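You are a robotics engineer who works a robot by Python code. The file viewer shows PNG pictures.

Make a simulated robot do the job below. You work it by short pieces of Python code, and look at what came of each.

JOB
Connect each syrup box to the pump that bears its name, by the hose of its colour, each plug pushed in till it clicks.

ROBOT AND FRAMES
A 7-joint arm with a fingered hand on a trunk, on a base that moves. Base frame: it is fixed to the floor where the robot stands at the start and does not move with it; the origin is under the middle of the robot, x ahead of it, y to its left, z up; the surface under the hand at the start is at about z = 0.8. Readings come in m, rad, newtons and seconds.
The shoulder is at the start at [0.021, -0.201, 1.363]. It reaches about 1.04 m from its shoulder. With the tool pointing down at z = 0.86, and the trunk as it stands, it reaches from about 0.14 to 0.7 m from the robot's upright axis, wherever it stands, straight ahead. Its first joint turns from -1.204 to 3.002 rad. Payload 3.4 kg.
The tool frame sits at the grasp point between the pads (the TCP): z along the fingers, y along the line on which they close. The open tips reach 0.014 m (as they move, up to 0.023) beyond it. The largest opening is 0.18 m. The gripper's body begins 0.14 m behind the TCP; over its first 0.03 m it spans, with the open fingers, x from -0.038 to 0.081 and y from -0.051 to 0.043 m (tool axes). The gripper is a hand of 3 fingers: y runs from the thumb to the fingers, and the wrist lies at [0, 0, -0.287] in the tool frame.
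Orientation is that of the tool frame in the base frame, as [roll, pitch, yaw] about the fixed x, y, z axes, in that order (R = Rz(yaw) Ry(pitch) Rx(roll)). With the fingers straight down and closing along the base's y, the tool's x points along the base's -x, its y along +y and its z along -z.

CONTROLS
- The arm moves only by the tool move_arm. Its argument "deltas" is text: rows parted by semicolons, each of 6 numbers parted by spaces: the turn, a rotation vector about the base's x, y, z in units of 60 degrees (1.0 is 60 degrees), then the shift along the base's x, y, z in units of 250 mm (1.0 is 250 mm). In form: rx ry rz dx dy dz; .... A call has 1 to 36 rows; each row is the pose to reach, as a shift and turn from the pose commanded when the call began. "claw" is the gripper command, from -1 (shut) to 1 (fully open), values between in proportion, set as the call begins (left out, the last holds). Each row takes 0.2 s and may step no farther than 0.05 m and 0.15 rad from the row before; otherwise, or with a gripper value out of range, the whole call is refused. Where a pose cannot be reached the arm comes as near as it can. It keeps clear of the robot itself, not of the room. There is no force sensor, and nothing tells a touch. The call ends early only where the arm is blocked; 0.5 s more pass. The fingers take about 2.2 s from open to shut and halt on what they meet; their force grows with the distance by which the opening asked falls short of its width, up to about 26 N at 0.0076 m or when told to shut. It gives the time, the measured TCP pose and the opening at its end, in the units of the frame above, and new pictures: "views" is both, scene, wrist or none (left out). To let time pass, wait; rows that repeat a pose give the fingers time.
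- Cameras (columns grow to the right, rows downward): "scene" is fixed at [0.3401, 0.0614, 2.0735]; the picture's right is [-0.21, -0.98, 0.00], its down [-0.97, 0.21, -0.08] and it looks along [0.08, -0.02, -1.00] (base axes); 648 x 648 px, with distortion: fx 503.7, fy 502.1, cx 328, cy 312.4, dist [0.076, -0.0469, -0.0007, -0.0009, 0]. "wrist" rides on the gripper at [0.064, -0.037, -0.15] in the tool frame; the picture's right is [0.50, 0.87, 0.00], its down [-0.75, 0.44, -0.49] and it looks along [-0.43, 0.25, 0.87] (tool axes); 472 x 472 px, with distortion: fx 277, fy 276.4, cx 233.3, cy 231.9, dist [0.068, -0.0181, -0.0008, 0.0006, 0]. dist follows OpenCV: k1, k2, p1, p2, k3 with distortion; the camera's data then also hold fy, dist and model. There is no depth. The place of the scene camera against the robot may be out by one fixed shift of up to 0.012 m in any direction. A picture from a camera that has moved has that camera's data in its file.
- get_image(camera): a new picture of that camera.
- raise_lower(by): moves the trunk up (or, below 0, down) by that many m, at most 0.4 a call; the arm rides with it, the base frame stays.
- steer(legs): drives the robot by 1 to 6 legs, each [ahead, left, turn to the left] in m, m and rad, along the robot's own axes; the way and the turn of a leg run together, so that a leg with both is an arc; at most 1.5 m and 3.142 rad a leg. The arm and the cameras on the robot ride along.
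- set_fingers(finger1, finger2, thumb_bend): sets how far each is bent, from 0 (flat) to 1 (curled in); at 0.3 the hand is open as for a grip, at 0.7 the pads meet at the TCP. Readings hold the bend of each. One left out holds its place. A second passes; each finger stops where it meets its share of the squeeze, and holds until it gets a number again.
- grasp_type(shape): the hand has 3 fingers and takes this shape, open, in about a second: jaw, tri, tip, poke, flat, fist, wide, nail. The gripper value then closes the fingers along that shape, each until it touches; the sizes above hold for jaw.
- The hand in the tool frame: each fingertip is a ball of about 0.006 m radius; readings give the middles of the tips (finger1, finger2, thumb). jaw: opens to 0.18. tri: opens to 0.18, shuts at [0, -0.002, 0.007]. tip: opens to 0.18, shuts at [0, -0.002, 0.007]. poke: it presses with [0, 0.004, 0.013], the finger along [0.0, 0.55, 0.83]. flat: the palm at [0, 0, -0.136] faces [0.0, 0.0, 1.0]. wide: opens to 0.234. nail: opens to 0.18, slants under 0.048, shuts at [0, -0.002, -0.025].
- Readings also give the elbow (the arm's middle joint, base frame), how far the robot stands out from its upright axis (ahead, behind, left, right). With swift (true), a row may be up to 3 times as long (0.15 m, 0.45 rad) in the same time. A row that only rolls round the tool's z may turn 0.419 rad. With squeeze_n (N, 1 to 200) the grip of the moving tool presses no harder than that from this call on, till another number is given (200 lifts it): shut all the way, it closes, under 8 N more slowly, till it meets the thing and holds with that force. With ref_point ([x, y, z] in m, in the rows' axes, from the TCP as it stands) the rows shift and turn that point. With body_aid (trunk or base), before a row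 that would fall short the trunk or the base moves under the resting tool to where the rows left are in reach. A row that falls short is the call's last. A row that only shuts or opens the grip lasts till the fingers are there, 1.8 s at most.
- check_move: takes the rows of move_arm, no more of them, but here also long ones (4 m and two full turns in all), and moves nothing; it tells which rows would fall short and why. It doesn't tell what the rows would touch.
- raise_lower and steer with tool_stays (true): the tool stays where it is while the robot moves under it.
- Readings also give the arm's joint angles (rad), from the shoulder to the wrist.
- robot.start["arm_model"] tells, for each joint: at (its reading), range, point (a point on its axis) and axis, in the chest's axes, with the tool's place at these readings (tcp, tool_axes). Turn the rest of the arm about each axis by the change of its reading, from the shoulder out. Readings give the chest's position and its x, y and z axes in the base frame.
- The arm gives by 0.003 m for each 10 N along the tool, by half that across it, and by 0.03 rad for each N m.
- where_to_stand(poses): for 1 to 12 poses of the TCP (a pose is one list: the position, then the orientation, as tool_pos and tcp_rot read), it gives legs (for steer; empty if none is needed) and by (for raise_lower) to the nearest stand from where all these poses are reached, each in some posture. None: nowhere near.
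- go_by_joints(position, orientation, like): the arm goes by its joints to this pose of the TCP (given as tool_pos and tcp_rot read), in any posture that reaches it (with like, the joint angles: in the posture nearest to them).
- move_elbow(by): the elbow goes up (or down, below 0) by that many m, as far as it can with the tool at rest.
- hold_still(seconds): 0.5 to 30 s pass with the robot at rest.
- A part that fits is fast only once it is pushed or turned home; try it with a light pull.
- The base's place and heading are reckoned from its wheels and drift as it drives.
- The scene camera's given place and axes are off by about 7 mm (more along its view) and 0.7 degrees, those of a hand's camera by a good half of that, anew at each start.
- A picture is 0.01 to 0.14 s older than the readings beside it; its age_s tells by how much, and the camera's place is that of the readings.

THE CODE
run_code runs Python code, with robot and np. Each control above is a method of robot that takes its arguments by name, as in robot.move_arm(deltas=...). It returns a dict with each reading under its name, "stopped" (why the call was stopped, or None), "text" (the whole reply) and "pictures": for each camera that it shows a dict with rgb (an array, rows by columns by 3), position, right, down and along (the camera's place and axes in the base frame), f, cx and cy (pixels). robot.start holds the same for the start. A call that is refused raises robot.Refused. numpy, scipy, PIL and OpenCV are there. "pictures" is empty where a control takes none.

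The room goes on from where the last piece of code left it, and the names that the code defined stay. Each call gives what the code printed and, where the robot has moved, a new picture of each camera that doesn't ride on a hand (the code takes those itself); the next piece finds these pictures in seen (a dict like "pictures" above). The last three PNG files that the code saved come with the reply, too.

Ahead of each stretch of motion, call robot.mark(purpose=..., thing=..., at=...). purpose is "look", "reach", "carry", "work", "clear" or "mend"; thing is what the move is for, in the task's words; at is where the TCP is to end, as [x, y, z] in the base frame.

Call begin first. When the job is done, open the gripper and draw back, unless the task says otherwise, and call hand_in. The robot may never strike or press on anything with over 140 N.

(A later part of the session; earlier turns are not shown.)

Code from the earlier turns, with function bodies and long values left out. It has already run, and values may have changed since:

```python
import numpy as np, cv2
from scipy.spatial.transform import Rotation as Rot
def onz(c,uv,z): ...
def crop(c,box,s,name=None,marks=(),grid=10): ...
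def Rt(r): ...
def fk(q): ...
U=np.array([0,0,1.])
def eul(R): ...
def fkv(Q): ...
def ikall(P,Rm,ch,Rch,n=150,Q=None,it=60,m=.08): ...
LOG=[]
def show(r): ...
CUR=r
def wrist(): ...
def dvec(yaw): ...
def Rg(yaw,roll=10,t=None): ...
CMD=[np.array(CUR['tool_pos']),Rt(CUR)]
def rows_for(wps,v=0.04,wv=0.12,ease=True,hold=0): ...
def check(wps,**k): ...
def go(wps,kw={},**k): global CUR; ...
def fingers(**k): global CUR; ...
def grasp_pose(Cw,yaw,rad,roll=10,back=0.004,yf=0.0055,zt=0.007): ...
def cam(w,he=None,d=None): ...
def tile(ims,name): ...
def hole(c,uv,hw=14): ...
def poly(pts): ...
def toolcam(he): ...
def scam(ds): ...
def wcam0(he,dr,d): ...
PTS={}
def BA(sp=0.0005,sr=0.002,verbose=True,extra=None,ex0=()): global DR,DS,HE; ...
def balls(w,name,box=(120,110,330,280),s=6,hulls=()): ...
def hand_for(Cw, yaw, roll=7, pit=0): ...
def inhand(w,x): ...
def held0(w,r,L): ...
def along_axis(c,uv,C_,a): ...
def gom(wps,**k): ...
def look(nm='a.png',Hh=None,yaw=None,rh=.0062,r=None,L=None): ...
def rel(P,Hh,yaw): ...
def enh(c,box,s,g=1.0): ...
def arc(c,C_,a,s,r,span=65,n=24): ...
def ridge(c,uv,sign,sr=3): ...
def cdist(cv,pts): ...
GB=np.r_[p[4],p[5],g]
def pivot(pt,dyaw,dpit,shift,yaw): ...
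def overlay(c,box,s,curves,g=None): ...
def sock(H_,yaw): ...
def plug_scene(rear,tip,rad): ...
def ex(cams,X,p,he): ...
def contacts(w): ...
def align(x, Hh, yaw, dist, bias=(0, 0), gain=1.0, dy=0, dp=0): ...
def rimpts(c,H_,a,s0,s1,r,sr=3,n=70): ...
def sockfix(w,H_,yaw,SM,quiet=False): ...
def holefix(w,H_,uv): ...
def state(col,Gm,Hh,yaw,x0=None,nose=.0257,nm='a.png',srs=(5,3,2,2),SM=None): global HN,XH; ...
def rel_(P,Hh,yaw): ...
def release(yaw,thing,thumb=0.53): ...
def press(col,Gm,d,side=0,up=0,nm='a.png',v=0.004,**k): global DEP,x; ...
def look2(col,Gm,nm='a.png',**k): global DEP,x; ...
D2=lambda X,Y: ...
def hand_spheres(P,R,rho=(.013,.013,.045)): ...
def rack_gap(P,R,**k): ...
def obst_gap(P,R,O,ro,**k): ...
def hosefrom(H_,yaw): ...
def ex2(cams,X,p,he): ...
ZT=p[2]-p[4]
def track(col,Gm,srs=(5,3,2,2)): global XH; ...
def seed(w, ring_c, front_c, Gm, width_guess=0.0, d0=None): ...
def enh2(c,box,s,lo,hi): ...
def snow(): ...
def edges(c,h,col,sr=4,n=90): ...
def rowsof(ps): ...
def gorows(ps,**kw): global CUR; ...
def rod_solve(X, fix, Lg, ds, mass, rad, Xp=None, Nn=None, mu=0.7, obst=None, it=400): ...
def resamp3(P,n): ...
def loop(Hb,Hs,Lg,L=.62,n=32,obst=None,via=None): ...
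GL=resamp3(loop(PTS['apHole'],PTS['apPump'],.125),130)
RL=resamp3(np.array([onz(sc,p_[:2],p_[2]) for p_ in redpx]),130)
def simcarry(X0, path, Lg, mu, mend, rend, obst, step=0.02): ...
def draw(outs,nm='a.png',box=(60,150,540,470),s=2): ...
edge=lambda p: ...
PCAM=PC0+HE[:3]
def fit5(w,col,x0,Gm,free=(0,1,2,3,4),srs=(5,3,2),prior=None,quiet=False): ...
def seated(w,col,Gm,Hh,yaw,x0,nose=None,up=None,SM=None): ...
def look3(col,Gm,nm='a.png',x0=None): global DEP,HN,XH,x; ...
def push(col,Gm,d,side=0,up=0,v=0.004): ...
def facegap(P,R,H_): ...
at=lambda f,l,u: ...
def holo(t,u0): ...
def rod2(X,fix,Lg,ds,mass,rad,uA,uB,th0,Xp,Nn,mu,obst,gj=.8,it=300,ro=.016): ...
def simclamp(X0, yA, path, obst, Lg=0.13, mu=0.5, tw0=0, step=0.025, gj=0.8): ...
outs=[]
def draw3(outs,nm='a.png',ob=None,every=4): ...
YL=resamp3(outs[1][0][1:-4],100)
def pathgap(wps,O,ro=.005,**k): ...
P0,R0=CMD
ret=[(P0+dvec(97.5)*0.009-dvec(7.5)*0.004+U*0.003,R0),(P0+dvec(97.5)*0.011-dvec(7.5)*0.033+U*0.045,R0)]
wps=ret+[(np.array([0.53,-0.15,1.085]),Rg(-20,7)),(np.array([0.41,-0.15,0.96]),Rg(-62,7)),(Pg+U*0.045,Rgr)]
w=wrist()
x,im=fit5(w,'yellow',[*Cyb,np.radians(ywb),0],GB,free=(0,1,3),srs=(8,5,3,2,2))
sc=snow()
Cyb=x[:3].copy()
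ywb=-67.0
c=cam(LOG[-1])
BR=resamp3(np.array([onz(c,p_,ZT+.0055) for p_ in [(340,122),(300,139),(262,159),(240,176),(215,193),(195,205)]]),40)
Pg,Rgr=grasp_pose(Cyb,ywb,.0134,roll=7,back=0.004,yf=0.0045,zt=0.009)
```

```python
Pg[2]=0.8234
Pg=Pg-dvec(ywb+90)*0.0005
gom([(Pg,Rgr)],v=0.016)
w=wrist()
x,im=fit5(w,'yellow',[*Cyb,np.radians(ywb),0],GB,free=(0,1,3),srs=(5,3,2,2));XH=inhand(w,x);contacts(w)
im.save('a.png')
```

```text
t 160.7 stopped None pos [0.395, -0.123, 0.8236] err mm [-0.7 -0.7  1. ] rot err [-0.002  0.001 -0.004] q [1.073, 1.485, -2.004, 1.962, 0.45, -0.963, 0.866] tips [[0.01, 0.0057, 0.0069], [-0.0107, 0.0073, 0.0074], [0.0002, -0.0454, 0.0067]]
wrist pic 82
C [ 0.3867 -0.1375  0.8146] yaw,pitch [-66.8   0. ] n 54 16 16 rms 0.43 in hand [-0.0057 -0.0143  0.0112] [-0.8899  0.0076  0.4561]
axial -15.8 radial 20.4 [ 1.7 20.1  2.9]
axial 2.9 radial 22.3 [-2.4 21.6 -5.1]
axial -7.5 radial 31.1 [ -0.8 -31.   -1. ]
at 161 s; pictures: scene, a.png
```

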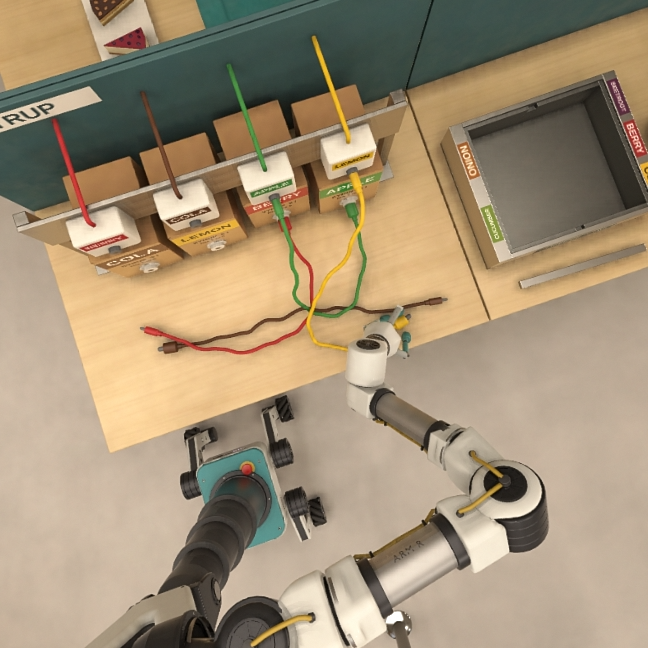

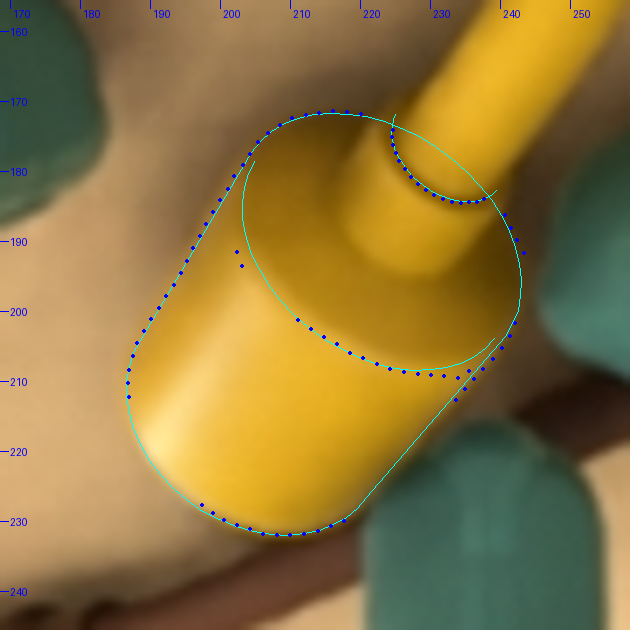

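```python
fingers(finger1=0.695,finger2=0.695,thumb_bend=0.8)
w=wrist();x0=x.copy();x0[:3]+=dvec(ywb+90)*.003
x,im=fit5(w,'yellow',x0,GB,free=(0,1,3),srs=(7,5,3,2));XH=inhand(w,x);contacts(w);Dg=np.linalg.norm(XH[0]-PCAM)
xf,im2=fit5(w,'yellow',x,GB,srs=(3,2));print(Dg,np.linalg.norm(inhand(w,xf)[0]-PCAM))
tile([im,im2],'a.png')
```

```text
t 161.9 None pos [0.395, -0.1235, 0.8234] bend [0.68, 0.66, 0.6] w 0.0152 tips [[0.0097, 0.0043, 0.008], [-0.0118, 0.0093, 0.0087], [0.0006, -0.0241, 0.0061]]
wrist pic 83
C [ 0.3934 -0.1385  0.8146] yaw,pitch [-77.6   0. ] n 32 23 16 rms 0.54 in hand [-0.0082 -0.0083  0.013 ] [-0.8857 -0.178   0.4288]
axial -20.2 radial 9.7 [-0.   8.9  3.7]
axial -1.8 radial 18.3 [-5.2 17.2 -3.6]
axial -7.9 radial 17.7 [  1.8 -17.3  -3.5]
C [ 0.3913 -0.136   0.8171] yaw,pitch [-77.   -0.8] n 34 24 16 rms 0.48 in hand [-0.0066 -0.0089  0.0093] [-0.8801 -0.1699  0.4434]
0.18410702811597116 0.1799696045210158
at 162 s; pictures: scene, a.png
```

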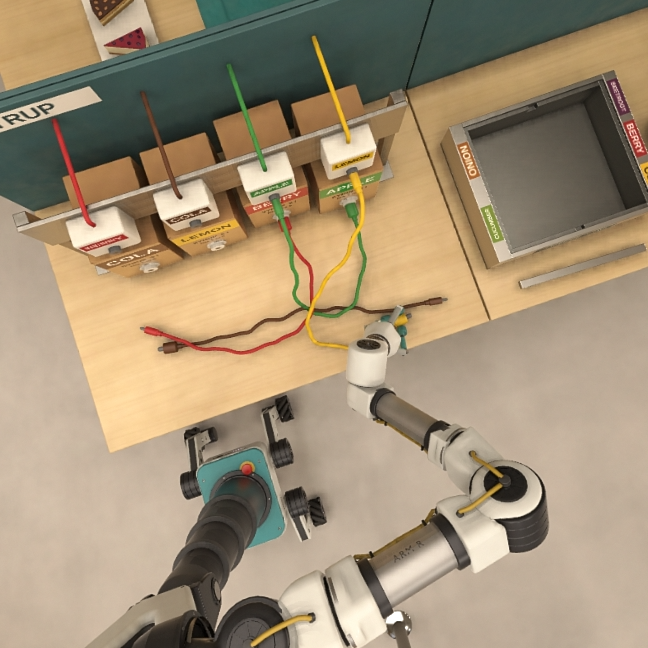

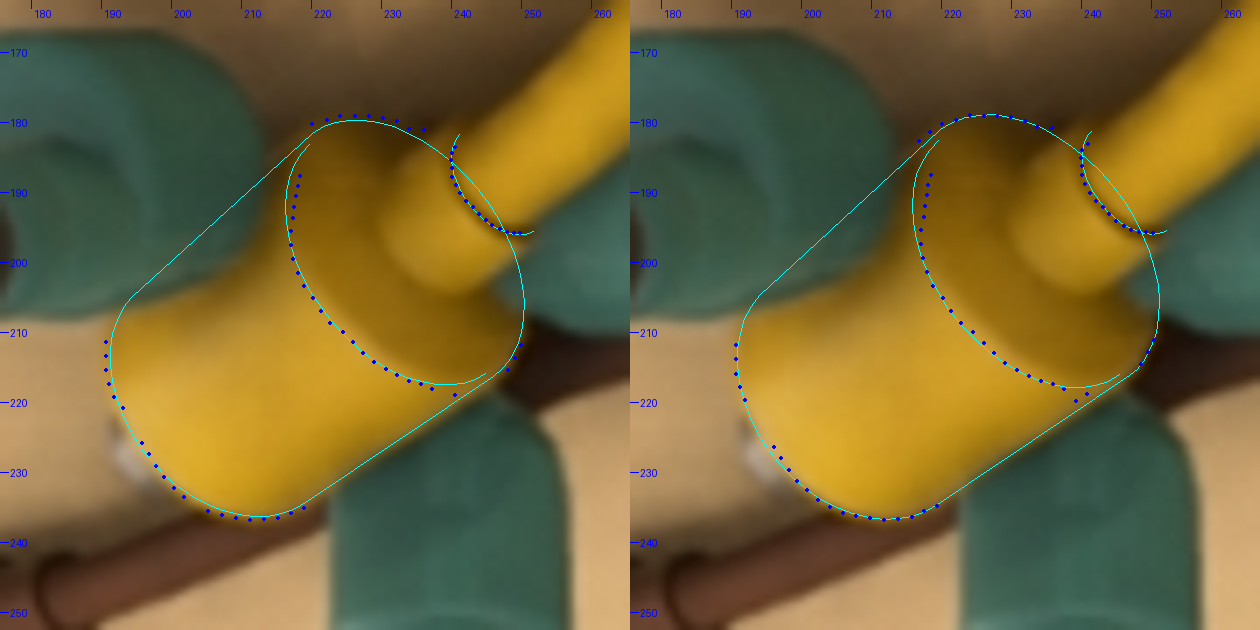

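```python
robot.mark(purpose='carry',thing='yellow hose, big plug to LEMON box',at=[0.63,0.275,0.858])
go([(CMD[0]+np.array([0.0,0.008,0.04]),Rot.from_rotvec(U*np.radians(5)).as_matrix()@CMD[1])],v=0.014)
x,im=track('yellow',GB);print(CUR['bend'],np.linalg.norm(XH[0]-PCAM))
tile([im,crop(cam(LOG[-1]),(150,125,300,275),4)],'a.png')
```

```text
t 163.2 stopped None pos [0.3955, -0.1138, 0.8633] err mm [-0.2  0.5  0.7] rot err [0.001 0.005 0.002] q [1.103, 1.573, -1.955, 2.065, 0.476, -0.984, 0.717] tips [[0.0097, 0.0043, 0.008], [-0.0113, 0.0086, 0.0094], [0.0006, -0.0241, 0.0061]]
wrist pic 84
C [ 0.394  -0.1283  0.8554] yaw,pitch [-72.4  -0.3] n 36 23 16 rms 0.41 in hand [-0.0076 -0.009   0.0116] [-0.8851 -0.1802  0.4291]
axial -19.3 radial 10.9 [0.3 9.8 4.7]
axial -0.9 radial 18.1 [-4.5 17.5 -1.8]
axial -6.9 radial 16.7 [  2.1 -16.3  -2.6]
[0.68, 0.66, 0.6] 0.18248230873710142
at 163 s; pictures: scene, a.png
```

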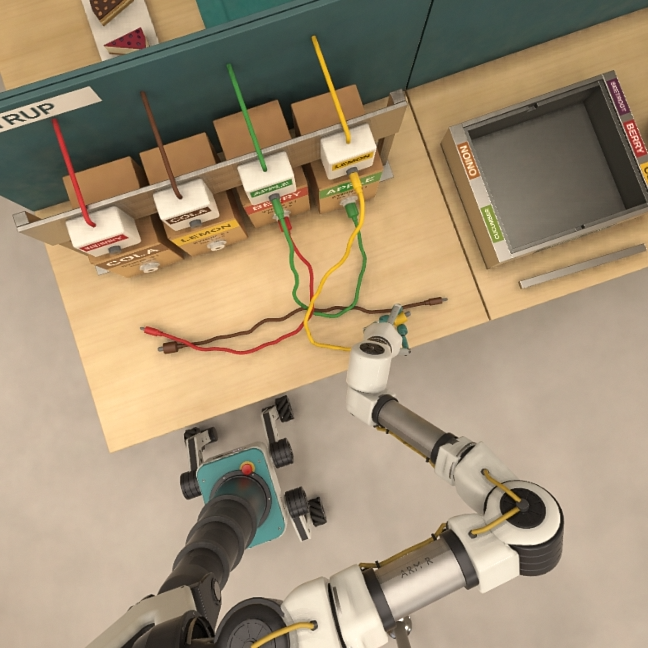

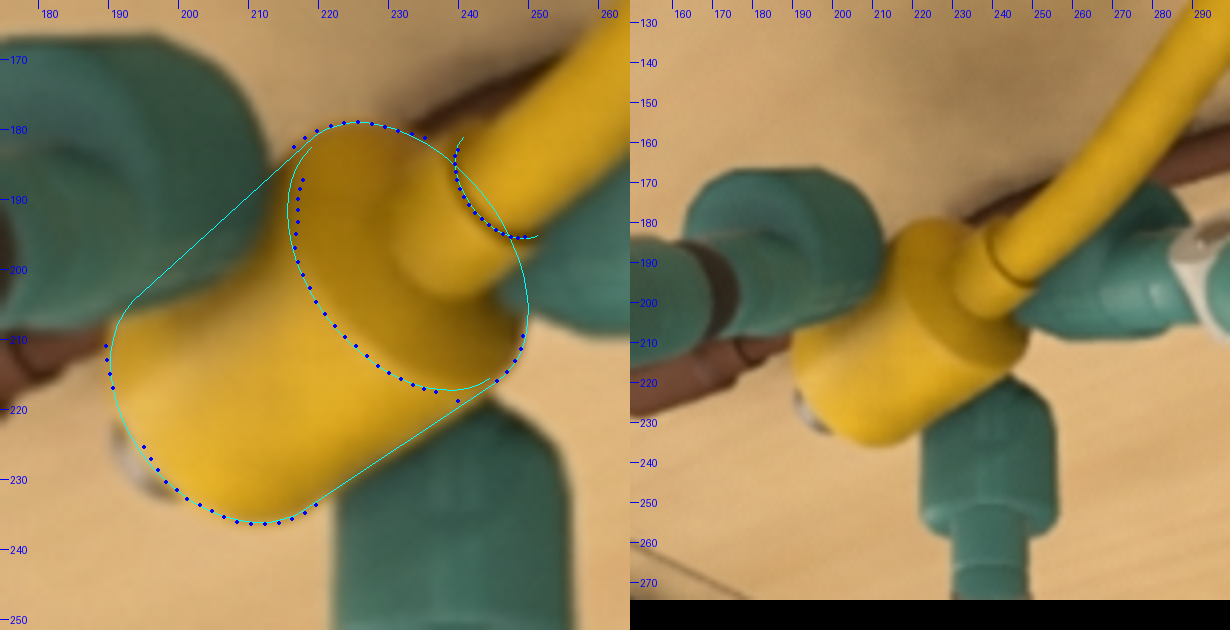

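```python
ch_,ah_=XH;Hh_=PTS['leHole'];yb=7.8
pre=Hh_-dvec(yb)*.050
wps=[hand_for([.385,-.08,.94],-52),hand_for([.39,.04,1.0],-24),hand_for([.44,.20,.99],-2),hand_for([.535,.252,.895],7.8),hand_for(pre,7.8)]
print(pathgap(wps,np.r_[YL[:40],GL,RL],v=.04,wv=.12));check(wps,v=.04,wv=.12)
print(rack_gap(*hand_for(Hh_-dvec(yb)*.016,yb),rho=(.011,.014,.024)))
go(wps[:3],v=0.038,wv=0.12)
x,im=track('yellow',GB);print(CUR['bend'],np.linalg.norm(XH[0]-PCAM))
tile([im,crop(cam(LOG[-1]),(100,0,420,320),2)],'a.png')
sc=snow();crop(sc,(160,150,440,400),4,'b.png',grid=20)
```

```text
[100, 118, 133, 123, 114, 110, 112, 113, 103, 99, 86, 80, 74, 69, 53, 54, 68, 56, 54]
19 rows: would fall short: row 17, 18, 19 (row 17: joint 1, 2 at its end (1 is at the shoulder); short by 0.017 m and 0.0 rad; another posture of the arm reaches the last pose; with body_aid the robot looks for a place from which the rows are in reach)
fingertips at the last pose, as now bent (base frame): [[0.584, 0.271, 0.846], [0.602, 0.28, 0.856], [0.6, 0.246, 0.85]]
(np.float64(0.0368), np.float64(0.0387))
t 167.3 stopped None pos [0.4264, 0.2082, 1.0007] err mm [-0.4  1.9  2.8] rot err [0.002 0.006 0.001] q [-0.695, 2.1, -0.056, 2.464, 0.398, -0.62, 0.281] tips [[0.0097, 0.0043, 0.008], [-0.0111, 0.0077, 0.01], [0.0006, -0.0241, 0.0061]]
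wrist pic 85
C [0.4399 0.2015 0.9931] yaw,pitch [-2.   0.2] n 39 22 16 rms 0.36 in hand [-0.0081 -0.0095  0.0114] [-0.8892 -0.1799  0.4207]
axial -19.7 radial 11.4 [ 0.3 10.2  4.9]
axial -1.0 radial 17.5 [-3.9 17.  -1. ]
axial -7.3 radial 16.2 [  2.2 -15.9  -2.2]
[0.68, 0.66, 0.6] 0.1823513730982534
at 168 s; pictures: scene, a.png, b.png
```

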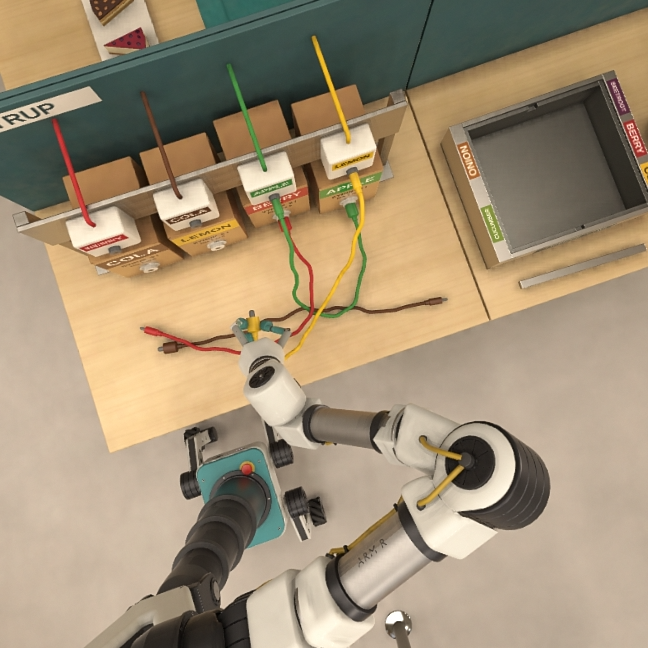

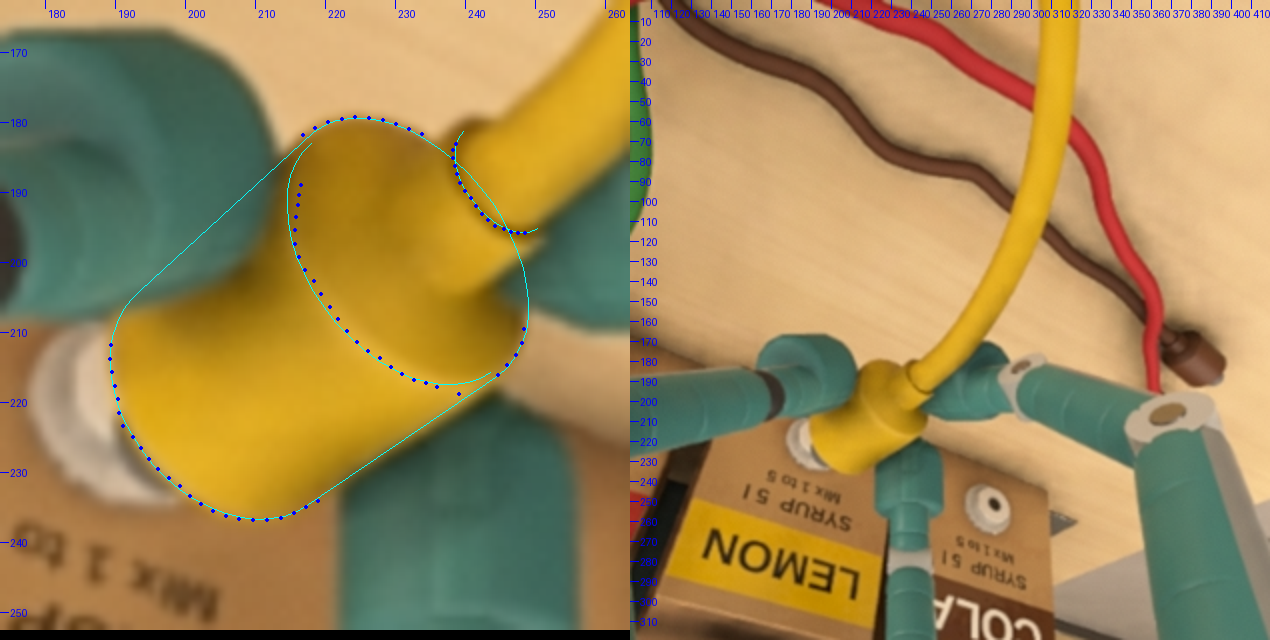

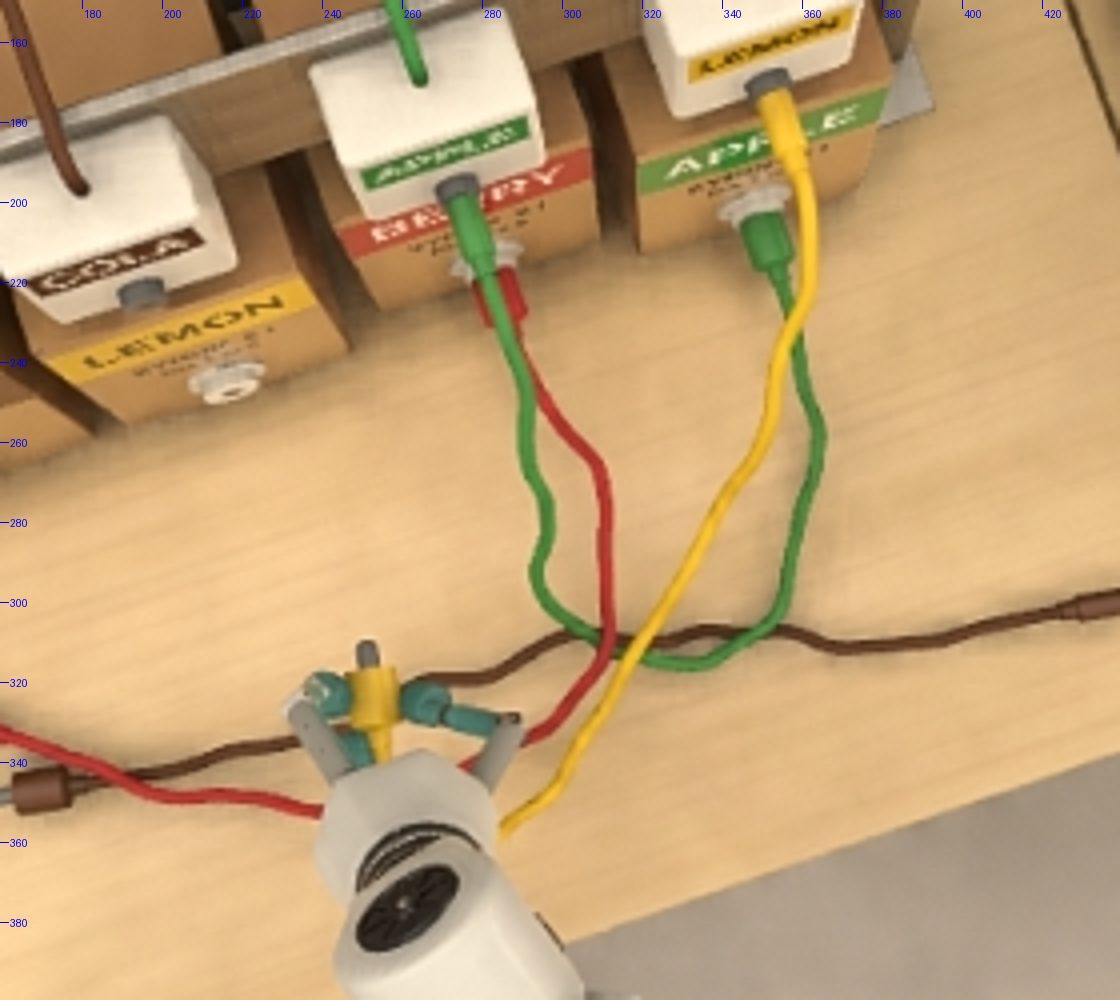

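```python
print(robot.start['arm_model'])
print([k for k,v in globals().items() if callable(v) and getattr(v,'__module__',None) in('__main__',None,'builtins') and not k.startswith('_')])
print(CUR['text'][:900])
```

```text
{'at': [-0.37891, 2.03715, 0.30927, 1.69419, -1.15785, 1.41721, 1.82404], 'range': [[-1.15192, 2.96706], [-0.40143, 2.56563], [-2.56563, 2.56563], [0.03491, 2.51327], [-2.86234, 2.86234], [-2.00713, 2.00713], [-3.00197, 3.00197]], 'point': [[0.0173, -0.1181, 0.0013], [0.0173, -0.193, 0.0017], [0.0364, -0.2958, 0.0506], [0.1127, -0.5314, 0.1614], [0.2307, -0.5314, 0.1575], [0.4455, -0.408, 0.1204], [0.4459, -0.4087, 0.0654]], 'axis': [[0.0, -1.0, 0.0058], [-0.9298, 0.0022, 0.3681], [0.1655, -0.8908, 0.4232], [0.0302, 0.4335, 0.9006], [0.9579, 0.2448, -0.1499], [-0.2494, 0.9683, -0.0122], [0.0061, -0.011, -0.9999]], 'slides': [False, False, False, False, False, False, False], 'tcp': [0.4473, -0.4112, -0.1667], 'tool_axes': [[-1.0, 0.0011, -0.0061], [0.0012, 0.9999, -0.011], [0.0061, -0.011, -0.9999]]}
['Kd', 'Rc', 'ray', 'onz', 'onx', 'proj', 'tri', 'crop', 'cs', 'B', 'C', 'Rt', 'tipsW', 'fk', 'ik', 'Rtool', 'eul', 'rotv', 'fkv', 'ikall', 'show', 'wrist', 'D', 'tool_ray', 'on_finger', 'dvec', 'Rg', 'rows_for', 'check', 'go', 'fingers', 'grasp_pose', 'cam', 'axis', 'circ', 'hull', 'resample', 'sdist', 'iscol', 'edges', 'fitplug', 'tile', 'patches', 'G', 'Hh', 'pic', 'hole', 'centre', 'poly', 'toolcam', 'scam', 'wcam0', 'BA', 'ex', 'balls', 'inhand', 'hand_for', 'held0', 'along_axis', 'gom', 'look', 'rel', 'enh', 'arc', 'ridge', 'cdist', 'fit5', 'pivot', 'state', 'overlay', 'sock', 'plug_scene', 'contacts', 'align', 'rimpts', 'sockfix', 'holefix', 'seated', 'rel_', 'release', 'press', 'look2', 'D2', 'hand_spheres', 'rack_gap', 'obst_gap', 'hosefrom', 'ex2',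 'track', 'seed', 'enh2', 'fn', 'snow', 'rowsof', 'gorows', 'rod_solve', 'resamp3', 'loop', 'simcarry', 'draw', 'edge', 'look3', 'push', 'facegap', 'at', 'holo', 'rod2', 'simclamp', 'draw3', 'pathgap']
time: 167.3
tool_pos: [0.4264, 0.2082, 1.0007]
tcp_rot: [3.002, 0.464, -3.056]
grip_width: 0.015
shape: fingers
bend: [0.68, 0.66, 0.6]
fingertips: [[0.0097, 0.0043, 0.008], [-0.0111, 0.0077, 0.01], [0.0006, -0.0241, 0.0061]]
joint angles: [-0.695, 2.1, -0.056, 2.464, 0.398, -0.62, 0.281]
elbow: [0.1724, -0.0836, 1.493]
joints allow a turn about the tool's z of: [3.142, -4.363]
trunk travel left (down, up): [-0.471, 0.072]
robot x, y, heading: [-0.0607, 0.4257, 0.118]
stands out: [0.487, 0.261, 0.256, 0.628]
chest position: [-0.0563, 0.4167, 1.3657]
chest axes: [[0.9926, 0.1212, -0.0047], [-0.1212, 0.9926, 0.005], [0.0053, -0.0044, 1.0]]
at 168 s; pictures: none, as the robot has not moved
```

```python
chp=np.array(CUR['chest position']);Rch=np.array(CUR['chest axes']).T
qn=np.array(CUR['joint angles']);p_,R_,_=fk(qn);print(Rch@p_+chp,CUR['tool_pos'])
def listq(P,R,nm,ch=chp):
    Q,E=ikall(P,R,ch,Rch,n=900,m=.05);print('==',nm,len(Q))
    for br,m in (('q2<pi/2',Q[:,1]<1.571),('q2>pi/2',Q[:,1]>=1.571)):
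        for wn,m2 in (('q6<0',Q[:,5]<0),('q6>0',Q[:,5]>=0)):
            k=np.where(m&m2)[0]
            if not len(k): continue
            k=k[np.argsort(Q[k,0])]
            for j in k[np.unique(np.linspace(0,len(k)-1,5).astype(int))]: print(br,wn,Q[j].round(2),'elbow',E[j].round(2))
listq(*CMD,'now')
listq(*hand_for(Hh_-dvec(yb)*.010,yb),'lemon box home')
```

```text
[0.4219 0.2115 1.0029] [0.4264, 0.2082, 1.0007]
== now 293
q2<pi/2 q6<0 [-0.01  0.5  -0.05  2.46  0.55 -1.82 -1.07] elbow [0.03 0.05 1.03]
q2<pi/2 q6<0 [ 0.04  0.27  0.04  2.45  0.41 -1.96 -1.29] elbow [0.04 0.13 1.  ]
q2<pi/2 q6<0 [ 2.1  -0.35  2.44  2.19 -1.09 -0.98  2.77] elbow [0.3  0.38 1.53]
q2<pi/2 q6<0 [ 2.1  -0.35  2.44  2.19 -1.09 -0.98  2.77] elbow [0.3  0.38 1.53]
q2<pi/2 q6<0 [ 2.16 -0.26  2.52  2.19 -1.1  -0.89  2.69] elbow [0.3  0.35 1.55]
q2<pi/2 q6>0 [-0.01  0.75  0.15  2.22 -2.29  1.63  1.94] elbow [ 0.05 -0.03  1.09]
q2<pi/2 q6>0 [ 0.06  0.24  0.43  2.27 -2.61  1.96  1.48] elbow [0.05 0.13 1.  ]
q2<pi/2 q6>0 [ 1.08  1.42 -1.33  2.19 -2.05  1.    2.45] elbow [ 0.11 -0.14  1.33]
q2<pi/2 q6>0 [ 2.01  1.35 -2.34  2.19 -2.04  0.85  2.58] elbow [ 0.14 -0.13  1.39]
q2<pi/2 q6>0 [ 2.16  1.3  -2.52  2.19 -2.03  0.79  2.62] elbow [ 0.14 -0.12  1.41]
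q2>pi/2 q6<0 [-0.79  1.92  0.12  2.46  0.54 -0.74  0.03] elbow [ 0.14 -0.12  1.44]
q2>pi/2 q6<0 [-0.75  1.98  0.04  2.46  0.49 -0.69  0.12] elbow [ 0.15 -0.11  1.46]
q2>pi/2 q6<0 [-0.7   2.52 -0.28  2.3  -0.38 -0.36  1.28] elbow [0.23 0.02 1.58]
q2>pi/2 q6<0 [-0.7   2.46 -0.26  2.32 -0.26 -0.38  1.13] elbow [0.23 0.01 1.57]
q2>pi/2 q6<0 [-0.69  2.24 -0.16  2.4   0.17 -0.49  0.56] elbow [ 0.19 -0.05  1.53]
q2>pi/2 q6>0 [-1.1   1.8   0.77  2.19 -2.04  0.84  2.58] elbow [ 0.14 -0.13  1.4 ]
q2>pi/2 q6>0 [-1.02  1.83  0.67  2.19 -2.03  0.81  2.61] elbow [ 0.14 -0.12  1.41]
q2>pi/2 q6>0 [-0.71  2.52  0.1   2.25 -2.5   0.36 -2.69] elbow [0.24 0.03 1.58]
q2>pi/2 q6>0 [-0.71  2.41  0.13  2.22 -2.32  0.38 -2.95] elbow [0.23 0.   1.57]
q2>pi/2 q6>0 [-0.71  2.41  0.13  2.22 -2.32  0.38 -2.95] elbow [0.23 0.   1.57]
== lemon box home 348
q2<pi/2 q6<0 [ 0.38  0.22 -0.17  1.58  0.4  -1.44 -1.54] elbow [0.16 0.17 1.03]
q2<pi/2 q6<0 [ 0.46  0.55 -0.57  1.62  0.66 -1.24 -1.22] elbow [0.18 0.06 1.08]
q2<pi/2 q6<0 [ 0.6  -0.35  0.56  1.46 -0.2  -1.5  -2.2 ] elbow [0.2  0.37 1.08]
q2<pi/2 q6<0 [ 1.24  0.88 -1.85  1.66  0.93 -0.65 -0.62] elbow [ 0.27 -0.02  1.27]
q2<pi/2 q6<0 [ 1.64  0.72 -2.52  1.64  0.79 -0.31 -0.14] elbow [0.31 0.02 1.36]
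q2<pi/2 q6>0 [ 0.39  0.2   0.16  1.42 -2.73  1.43  1.23] elbow [0.17 0.17 1.03]
q2<pi/2 q6>0 [ 0.4   0.34 -0.01  1.39 -2.6   1.37  1.36] elbow [0.17 0.12 1.04]
q2<pi/2 q6>0 [ 0.78  0.8  -0.97  1.32 -2.05  0.94  1.78] elbow [ 0.23 -0.    1.18]
q2<pi/2 q6>0 [ 1.22  0.86 -1.69  1.3  -1.75  0.65  1.92] elbow [ 0.27 -0.01  1.27]
q2<pi/2 q6>0 [ 1.65  0.68 -2.52  1.31 -1.18  0.25  1.83] elbow [0.32 0.04 1.36]
at 168 s; pictures: none, as the robot has not moved
```

```python
def jpath(qa,qb,n=11,verbose=True):
    Q=qa+(qb-qa)*np.linspace(0,1,n)[:,None];p,R,js,_=fkv(Q);P=p@Rch.T+chp;R=Rch@R
    off=np.array(CUR['tool_pos'])-P[0];out=[]
    for k in range(n):
        Pk=P[k]+off*(1-k/(n-1));c=Pk+R[k]@ch_;a=R[k]@ah_
        out.append((Pk,R[k]))
        if verbose: print(c.round(3),'yaw,pit',np.degrees([np.arctan2(a[1],a[0]),np.arcsin(a[2])]).round(),'tilt',np.degrees(np.arccos(-R[k][2,2])).round(),'anchor',np.linalg.norm(c-a*.028-YL[0]).round(2),'gaps',rack_gap(Pk,R[k]),obst_gap(Pk,R[k],np.r_[YL[:40],GL,RL],.005))
    return out
for tgt in ([.535,.252,.90],[.50,.25,.96]):
    P,R=hand_for(tgt,7.8);Q,E=ikall(P,R,chp,Rch,n=900,m=.05);m=(Q[:,1]<1.571)&(Q[:,5]<0);Q=Q[m];Q=Q[np.argsort(Q[:,0])]
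    for q1 in(.3,.8,1.3):
        qb=Q[np.abs(Q[:,0]-q1).argmin()];print('target',tgt,qb.round(2));jpath(qn,qb,7)
```

```text
target [0.535, 0.252, 0.9] [ 0.3   0.87 -0.63  2.08  0.7  -1.25 -0.93]
[0.44  0.202 0.993] yaw,pit [-2. -0.] tilt 28.0 anchor 0.37 gaps (np.float64(0.2076), np.float64(0.182)) 0.082
[0.48  0.123 1.007] yaw,pit [-8.  6.] tilt 33.0 anchor 0.29 gaps (np.float64(0.1767), np.float64(0.1925)) 0.0469
[0.496 0.069 1.   ] yaw,pit [-12.   8.] tilt 35.0 anchor 0.25 gaps (np.float64(0.1667), np.float64(0.1833)) 0.0305
[0.502 0.053 0.973] yaw,pit [-13.   7.] tilt 34.0 anchor 0.24 gaps (np.float64(0.1621), np.float64(0.1567)) 0.0196
[0.509 0.08  0.937] yaw,pit [-11.   5.] tilt 31.0 anchor 0.26 gaps (np.float64(0.155), np.float64(0.1231)) -0.0132
[0.521 0.15  0.909] yaw,pit [-4.  2.] tilt 29.0 anchor 0.31 gaps (np.float64(0.1383), np.float64(0.0967)) -0.0024
[0.535 0.252 0.9  ] yaw,pit [8. 0.] tilt 28.0 anchor 0.39 gaps (np.float64(0.1168), np.float64(0.089)) 0.0529
target [0.535, 0.252, 0.9] [ 0.79  1.12 -1.31  2.09  0.75 -0.95 -0.62]
[0.44  0.202 0.993] yaw,pit [-2. -0.] tilt 28.0 anchor 0.37 gaps (np.float64(0.2076), np.float64(0.182)) 0.082
[0.469 0.11  1.003] yaw,pit [-10.   4.] tilt 31.0 anchor 0.29 gaps (np.float64(0.188), np.float64(0.1898)) 0.0546
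[0.476 0.058 0.99 ] yaw,pit [-15.   5.] tilt 32.0 anchor 0.26 gaps (np.float64(0.1857), np.float64(0.1763)) 0.0418
[0.481 0.053 0.96 ] yaw,pit [-16.   4.] tilt 31.0 anchor 0.26 gaps (np.float64(0.1817), np.float64(0.1466)) 0.0263
[0.493 0.093 0.926] yaw,pit [-13.   1.] tilt 30.0 anchor 0.29 gaps (np.float64(0.1684), np.float64(0.1141)) -0.0073
[0.513 0.165 0.904] yaw,pit [-4.  0.] tilt 29.0 anchor 0.33 gaps (np.float64(0.1444), np.float64(0.0915)) -0.0094
[0.535 0.252 0.9  ] yaw,pit [8. 0.] tilt 28.0 anchor 0.39 gaps (np.float64(0.1168), np.float64(0.089)) 0.0529
target [0.535, 0.252, 0.9] [ 1.27  1.14 -1.9   2.09  0.72 -0.77 -0.42]
[0.44  0.202 0.993] yaw,pit [-2. -0.] tilt 28.0 anchor 0.37 gaps (np.float64(0.2076), np.float64(0.182)) 0.082
[0.462 0.098 1.001] yaw,pit [-12.   3.] tilt 30.0 anchor 0.29 gaps (np.float64(0.1959), np.float64(0.1887)) 0.0552
[0.462 0.05  0.981] yaw,pit [-19.   3.] tilt 31.0 anchor 0.27 gaps (np.float64(0.2001), np.float64(0.1687)) 0.0505
[0.465 0.064 0.943] yaw,pit [-19.   1.] tilt 31.0 anchor 0.28 gaps (np.float64(0.1948), np.float64(0.129)) 0.022
[0.481 0.123 0.91 ] yaw,pit [-14.  -1.] tilt 30.0 anchor 0.32 gaps (np.float64(0.1767), np.float64(0.0946)) -0.0024
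[0.505 0.196 0.895] yaw,pit [-4. -1.] tilt 30.0 anchor 0.36 gaps (np.float64(0.1474), np.float64(0.0803)) 0.0096
[0.535 0.252 0.9  ] yaw,pit [8. 0.] tilt 28.0 anchor 0.39 gaps (np.float64(0.1168), np.float64(0.089)) 0.0529
target [0.5, 0.25, 0.96] [ 0.3   0.98 -0.59  2.28  0.77 -1.33 -0.82]
[0.44  0.202 0.993] yaw,pit [-2. -0.] tilt 28.0 anchor 0.37 gaps (np.float64(0.2076), np.float64(0.182)) 0.082
[0.471 0.135 1.011] yaw,pit [-8.  5.] tilt 32.0 anchor 0.3 gaps (np.float64(0.1841), np.float64(0.1966)) 0.0539
[0.482 0.092 1.011] yaw,pit [-11.   7.] tilt 34.0 anchor 0.27 gaps (np.float64(0.1775), np.float64(0.1954)) 0.0458
[0.485 0.081 0.996] yaw,pit [-13.   6.] tilt 33.0 anchor 0.26 gaps (np.float64(0.1756), np.float64(0.1809)) 0.0336
[0.488 0.106 0.975] yaw,pit [-10.   4.] tilt 31.0 anchor 0.28 gaps (np.float64(0.1699), np.float64(0.1616)) 0.0235
[0.494 0.165 0.96 ] yaw,pit [-3.  1.] tilt 29.0 anchor 0.32 gaps (np.float64(0.1588), np.float64(0.1482)) 0.0108
[0.5  0.25 0.96] yaw,pit [8. 0.] tilt 28.0 anchor 0.38 gaps (np.float64(0.1458), np.float64(0.149)) 0.0751
target [0.5, 0.25, 0.96] [ 0.79  1.21 -1.22  2.28  0.8  -1.06 -0.59]
[0.44  0.202 0.993] yaw,pit [-2. -0.] tilt 28.0 anchor 0.37 gaps (np.float64(0.2076), np.float64(0.182)) 0.082
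[0.463 0.123 1.01 ] yaw,pit [-9.  4.] tilt 31.0 anchor 0.3 gaps (np.float64(0.1925), np.float64(0.1965)) 0.0617
[0.468 0.078 1.008] yaw,pit [-14.   5.] tilt 32.0 anchor 0.27 gaps (np.float64(0.1918), np.float64(0.1934)) 0.0537
[0.47  0.075 0.99 ] yaw,pit [-15.   4.] tilt 31.0 anchor 0.27 gaps (np.float64(0.19), np.float64(0.177)) 0.0416
[0.477 0.11  0.97 ] yaw,pit [-11.   2.] tilt 30.0 anchor 0.29 gaps (np.float64(0.1796), np.float64(0.1582)) 0.0295
[0.488 0.173 0.958] yaw,pit [-4.  0.] tilt 29.0 anchor 0.33 gaps (np.float64(0.1627), np.float64(0.1461)) 0.0182
[0.5  0.25 0.96] yaw,pit [8. 0.] tilt 28.0 anchor 0.38 gaps (np.float64(0.1458), np.float64(0.149)) 0.0751
target [0.5, 0.25, 0.96] [ 1.28  1.25 -1.79  2.28  0.79 -0.91 -0.45]
[0.44  0.202 0.993] yaw,pit [-2. -0.] tilt 28.0 anchor 0.37 gaps (np.float64(0.2076), np.float64(0.182)) 0.082
[0.458 0.108 1.011] yaw,pit [-11.   3.] tilt 30.0 anchor 0.3 gaps (np.float64(0.1985), np.float64(0.1976)) 0.0661
[0.457 0.065 1.003] yaw,pit [-17.   4.] tilt 31.0 anchor 0.28 gaps (np.float64(0.2033), np.float64(0.1906)) 0.0614
[0.458 0.075 0.981] yaw,pit [-18.   2.] tilt 31.0 anchor 0.28 gaps (np.float64(0.2009), np.float64(0.1678)) 0.0447
[0.468 0.126 0.96 ] yaw,pit [-13.   0.] tilt 30.0 anchor 0.31 gaps (np.float64(0.1859), np.float64(0.1456)) 0.0257
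[0.483 0.193 0.953] yaw,pit [-4. -1.] tilt 30.0 anchor 0.35 gaps (np.float64(0.1651), np.float64(0.1387)) 0.0349
[0.5  0.25 0.96] yaw,pit [8. 0.] tilt 28.0 anchor 0.38 gaps (np.float64(0.1458), np.float64(0.149)) 0.0751
at 168 s; pictures: none, as the robot has not moved
```

```python
ypx=[(361,200,1.05),(360,225,1.04),(352,245,1.02),(349,262,1.0),(337,280,.97),(322,308,.93),(308,332,.90),(297,350,.89)]
YN=resamp3(np.array([PTS['lePump']-dvec(7.5)*.043]+[onz(sc,p_[:2],p_[2]) for p_ in ypx]),60)
OBS=np.r_[YN,GL,RL]
for tgt in ([.50,.25,.96],[.485,.26,.97],[.50,.27,.99],[.47,.27,.95],[.50,.28,.96]):
    P,R=hand_for(tgt,7.8);Q,E=ikall(P,R,chp,Rch,n=900,m=.05);m=(Q[:,1]<1.571)&(Q[:,5]<0);Q=Q[m];Q=Q[np.argsort(Q[:,0])]
    for q1 in(1.0,1.3,1.5):
        qb=Q[np.abs(Q[:,0]-q1).argmin()];o=jpath(qn,qb,21,False)
        print(tgt,qb.round(2),'min gap',min(obst_gap(*q,OBS,.005) for q in o),'ymin',min(q[0][1] for q in o).round(3),'zmin',min(q[0][2] for q in o).round(3))
```

```text
[0.5, 0.25, 0.96] [ 1.02  1.24 -1.49  2.28  0.8  -0.98 -0.52] min gap 0.0146 ymin 0.076 zmin 0.964
[0.5, 0.25, 0.96] [ 1.3   1.25 -1.81  2.28  0.79 -0.9  -0.45] min gap 0.0181 ymin 0.073 zmin 0.961
[0.5, 0.25, 0.96] [ 1.5   1.23 -2.04  2.28  0.77 -0.84 -0.39] min gap 0.0213 ymin 0.073 zmin 0.958
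[0.485, 0.26, 0.97] [ 1.    1.25 -1.46  2.34  0.78 -1.03 -0.49] min gap 0.0287 ymin 0.084 zmin 0.973
[0.485, 0.26, 0.97] [ 1.3   1.25 -1.8   2.34  0.77 -0.94 -0.41] min gap 0.0323 ymin 0.08 zmin 0.97
[0.485, 0.26, 0.97] [ 1.47  1.24 -1.99  2.33  0.75 -0.9  -0.37] min gap 0.0319 ymin 0.079 zmin 0.968
[0.5, 0.27, 0.99] [ 0.99  1.21 -1.36  2.32  0.85 -1.1  -0.52] min gap 0.027 ymin 0.083 zmin 0.987
[0.5, 0.27, 0.99] [ 1.3   1.22 -1.72  2.32  0.84 -1.   -0.44] min gap 0.0299 ymin 0.08 zmin 0.983
[0.5, 0.27, 0.99] [ 1.52  1.21 -1.97  2.32  0.83 -0.93 -0.38] min gap 0.0331 ymin 0.079 zmin 0.98
[0.47, 0.27, 0.95] [ 1.01  1.23 -1.56  2.35  0.68 -1.   -0.41] min gap 0.0282 ymin 0.087 zmin 0.955
[0.47, 0.27, 0.95] [ 1.32  1.23 -1.9   2.34  0.66 -0.92 -0.32] min gap 0.0264 ymin 0.083 zmin 0.953
[0.47, 0.27, 0.95] [ 1.51  1.21 -2.13  2.34  0.64 -0.86 -0.25] min gap 0.0256 ymin 0.083 zmin 0.952
[0.5, 0.28, 0.96] [ 1.02  1.17 -1.49  2.28  0.76 -1.04 -0.47] min gap 0.0172 ymin 0.081 zmin 0.961
[0.5, 0.28, 0.96] [ 1.33  1.18 -1.84  2.28  0.75 -0.94 -0.37] min gap 0.0224 ymin 0.079 zmin 0.958
[0.5, 0.28, 0.96] [ 1.51  1.16 -2.06  2.28  0.74 -0.87 -0.3 ] min gap 0.0226 ymin 0.08 zmin 0.955
at 168 s; pictures: none, as the robot has not moved
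```

```python
P,R=hand_for([.485,.26,.975],7.8);Q,E=ikall(P,R,chp,Rch,n=900,m=.05);m=(Q[:,1]<1.571)&(Q[:,5]<0);Q=Q[m];qb=Q[np.abs(Q[:,0]-1.3).argmin()];print(qb)
r=robot.go_by_joints(position=[float(v) for v in P],orientation=[float(v) for v in eul(R)],like=[float(v) for v in qb]);CUR=r;CMD[0]=P.copy();CMD[1]=R.copy();show(r)
print('err',(np.array(r['tool_pos'])-P)*1e3,Rot.from_matrix(Rt(r)@R.T).as_rotvec())
x,im=track('yellow',GB);print(CUR['bend'],np.linalg.norm(XH[0]-PCAM))
tile([im,crop(cam(LOG[-1]),(100,0,420,320),2)],'a.png')
ch_,ah_=XH
wps=[hand_for([.545,.255,.885],7.8),hand_for(pre,7.8)]
check(wps+[hand_for(Hh_-dvec(yb)*.004,7.8)],v=.03)
```

```text
[ 1.2944  1.2586 -1.7784  2.3423  0.7814 -0.9561 -0.4203]
{'stopped': None, 'time': 172.2, 'tool_pos': [0.4716, 0.2641, 0.9828], 'tcp_rot': [3.004, 0.468, -2.888], 'grip_width': 0.0142, 'bend': [0.68, 0.66, 0.6], 'fingertips': [[0.0097, 0.0043, 0.008], [-0.0111, 0.0077, 0.01], [0.0006, -0.0241, 0.0061]], 'joint angles': [1.208, 1.253, -1.677, 2.358, 0.777, -1.004, -0.422], 'elbow': [0.1677, -0.1083, 1.309]}
err [ 0.6242  0.1798 -0.1124] [ 0.0001  0.0021 -0.0025]
wrist pic 86
C [0.4859 0.2592 0.9757] yaw,pitch [7.5 0.1] n 38 21 16 rms 0.32 in hand [-0.008  -0.0099  0.0108] [-0.8869 -0.1826  0.4244]
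axial -19.5 radial 12.0 [ 0.4 10.7  5.5]
axial -0.8 radial 17.9 [-3.8 17.5 -0.4]
axial -7.0 radial 15.7 [  2.4 -15.5  -1.7]
[0.68, 0.66, 0.6] 0.18170476228686427
10 rows: every row is in reach
fingertips at the last pose, as now bent (base frame): [[0.628, 0.277, 0.845], [0.646, 0.286, 0.854], [0.645, 0.252, 0.848]]
at 172 s; pictures: scene, a.png
```

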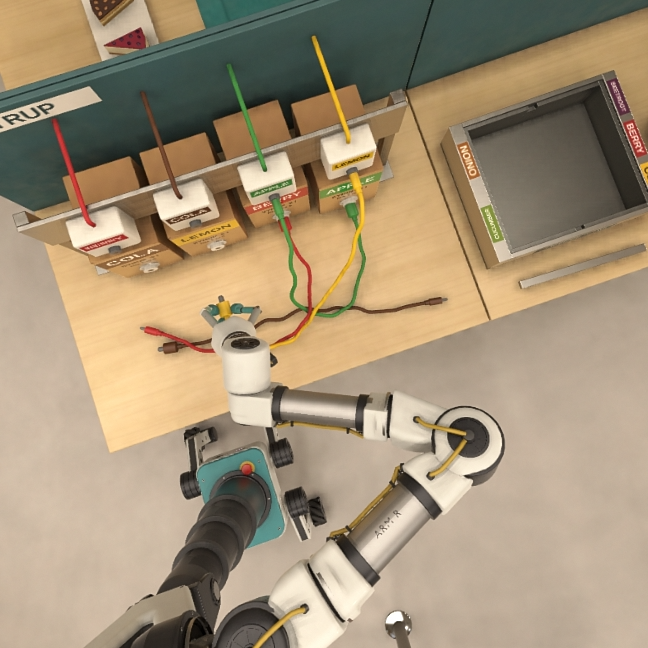

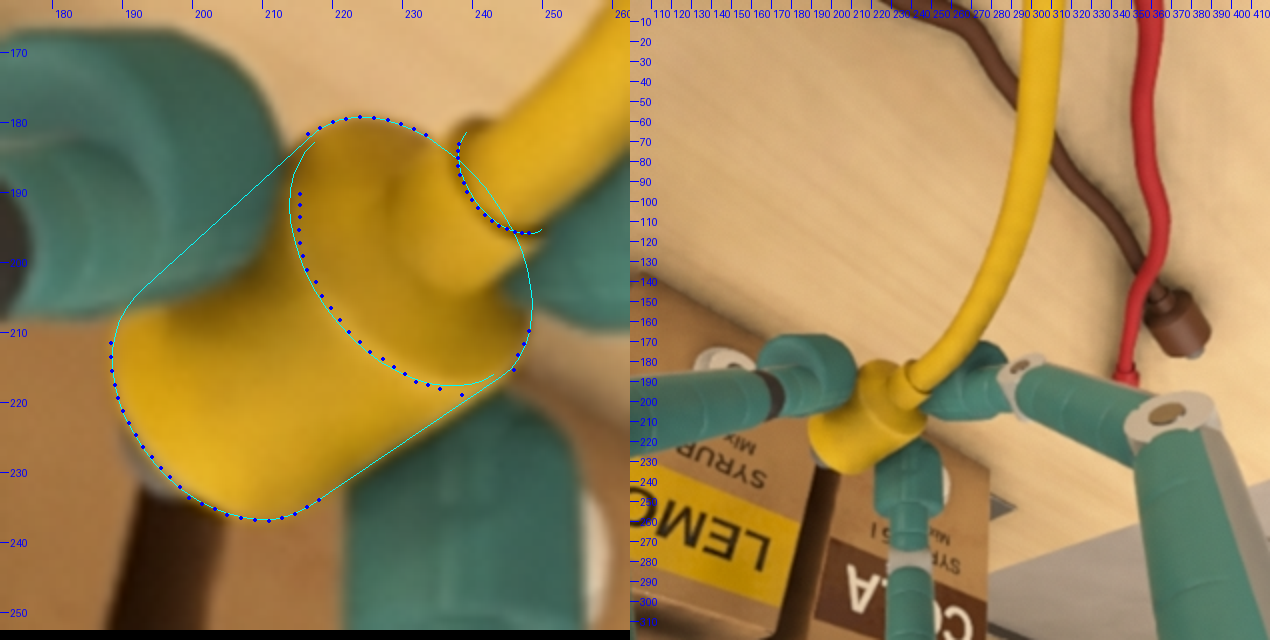

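```python
go(wps,v=0.03)
x=state('yellow',GB,Hh_,yb);print(np.linalg.norm(XH[0]-PCAM))
```

```text
t 174.3 stopped None pos [0.5885, 0.2662, 0.8556] err mm [-1.1 -1.2 -0.2] rot err [0.001 0.001 0.004] q [1.134, 0.972, -1.745, 1.815, 0.808, -0.733, -0.565] tips [[0.0097, 0.0043, 0.008], [-0.0111, 0.0077, 0.01], [0.0006, -0.0241, 0.0061]]
wrist pic 87
C [0.6029 0.2614 0.8483] yaw,pitch [ 7.9 -1.2] n 38 22 16 rms 0.37 in hand [-0.0081 -0.01    0.011 ] [-0.8777 -0.187   0.4412]
socket shift [-0.2  0.1 -0.2] n 59 rms 0.4
  centre [-50.9  -1.2  -0.1] nose [-25.2  -1.1  -0.7] dyaw,pitch 0.1 -1.2 lag [1.3 1.1 0.2]
0.18189512664402172
at 174 s; pictures: scene, a.png
```

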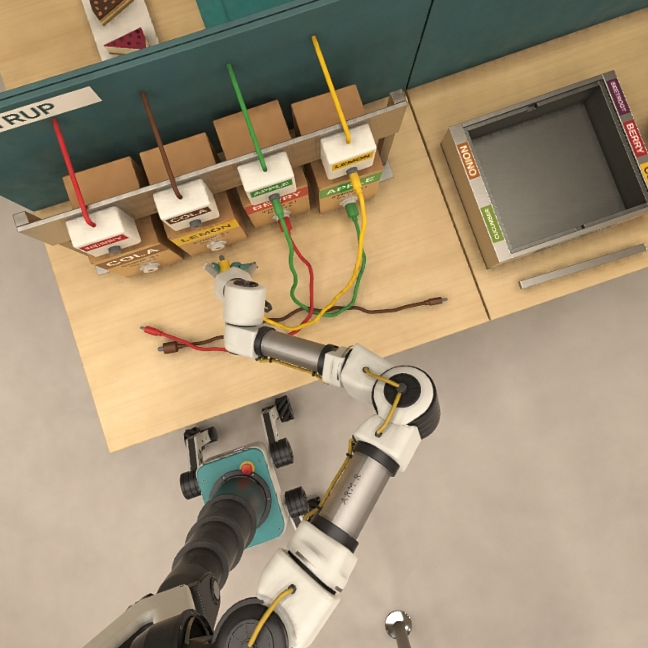

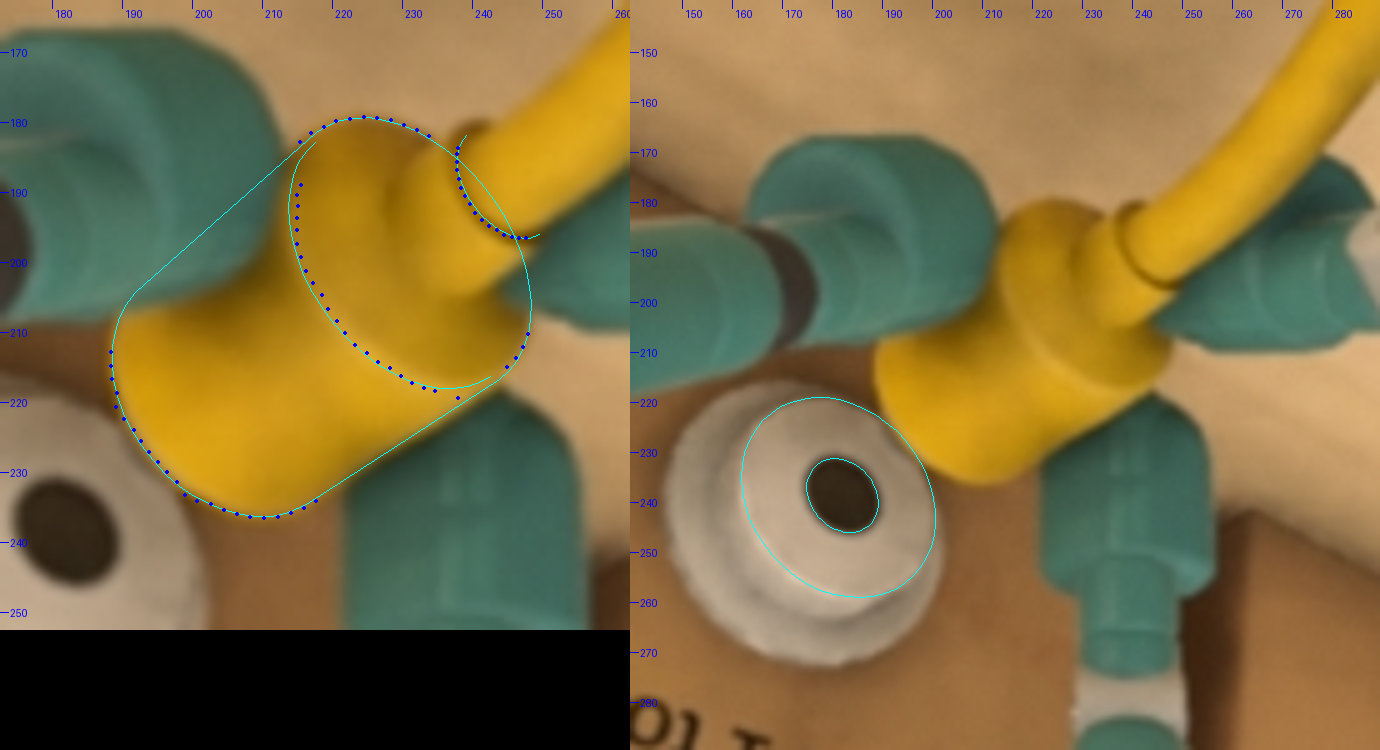

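```python
robot.mark(purpose='work',thing='yellow hose plug into LEMON box',at=[float(v) for v in np.array(CUR['tool_pos'])+dvec(yb)*.036])
w1=align(x,HN,yb,0.038,bias=(-.0002,0.0014),dp=-0.7);w2=(w1[0]+dvec(yb)*.014,w1[1])
go([w1,w2],v=0.006,ease=True)
look3('yellow',GB)
```

```text
t 176.2 stopped None pos [0.6128, 0.2699, 0.8567] err mm [-3.2 -2.2 -0.5] rot err [-0.004  0.002  0.002] q [1.168, 0.92, -1.759, 1.735, 0.864, -0.719, -0.602] tips [[0.0095, 0.009, 0.0078], [-0.0108, 0.0123, 0.0081], [-0.0001, -0.0191, 0.0033]]
wrist pic 88
SEATED [-26.4   2.3   1. ] dyaw,pit -5.1 -0.1 | free [-26.8   2.2   1.3] -5.2 -0.3 | lag [3.5 1.7 0.5] bend [0.67, 0.65, 0.61]
axial -20.8 radial 10.6 [-0.5  9.3  5.1]
axial -3.9 radial 18.3 [-6.  17.2 -1.6]
axial -6.8 radial 16.0 [  2.2 -15.   -5.2]
at 176 s; pictures: scene, a.png
```

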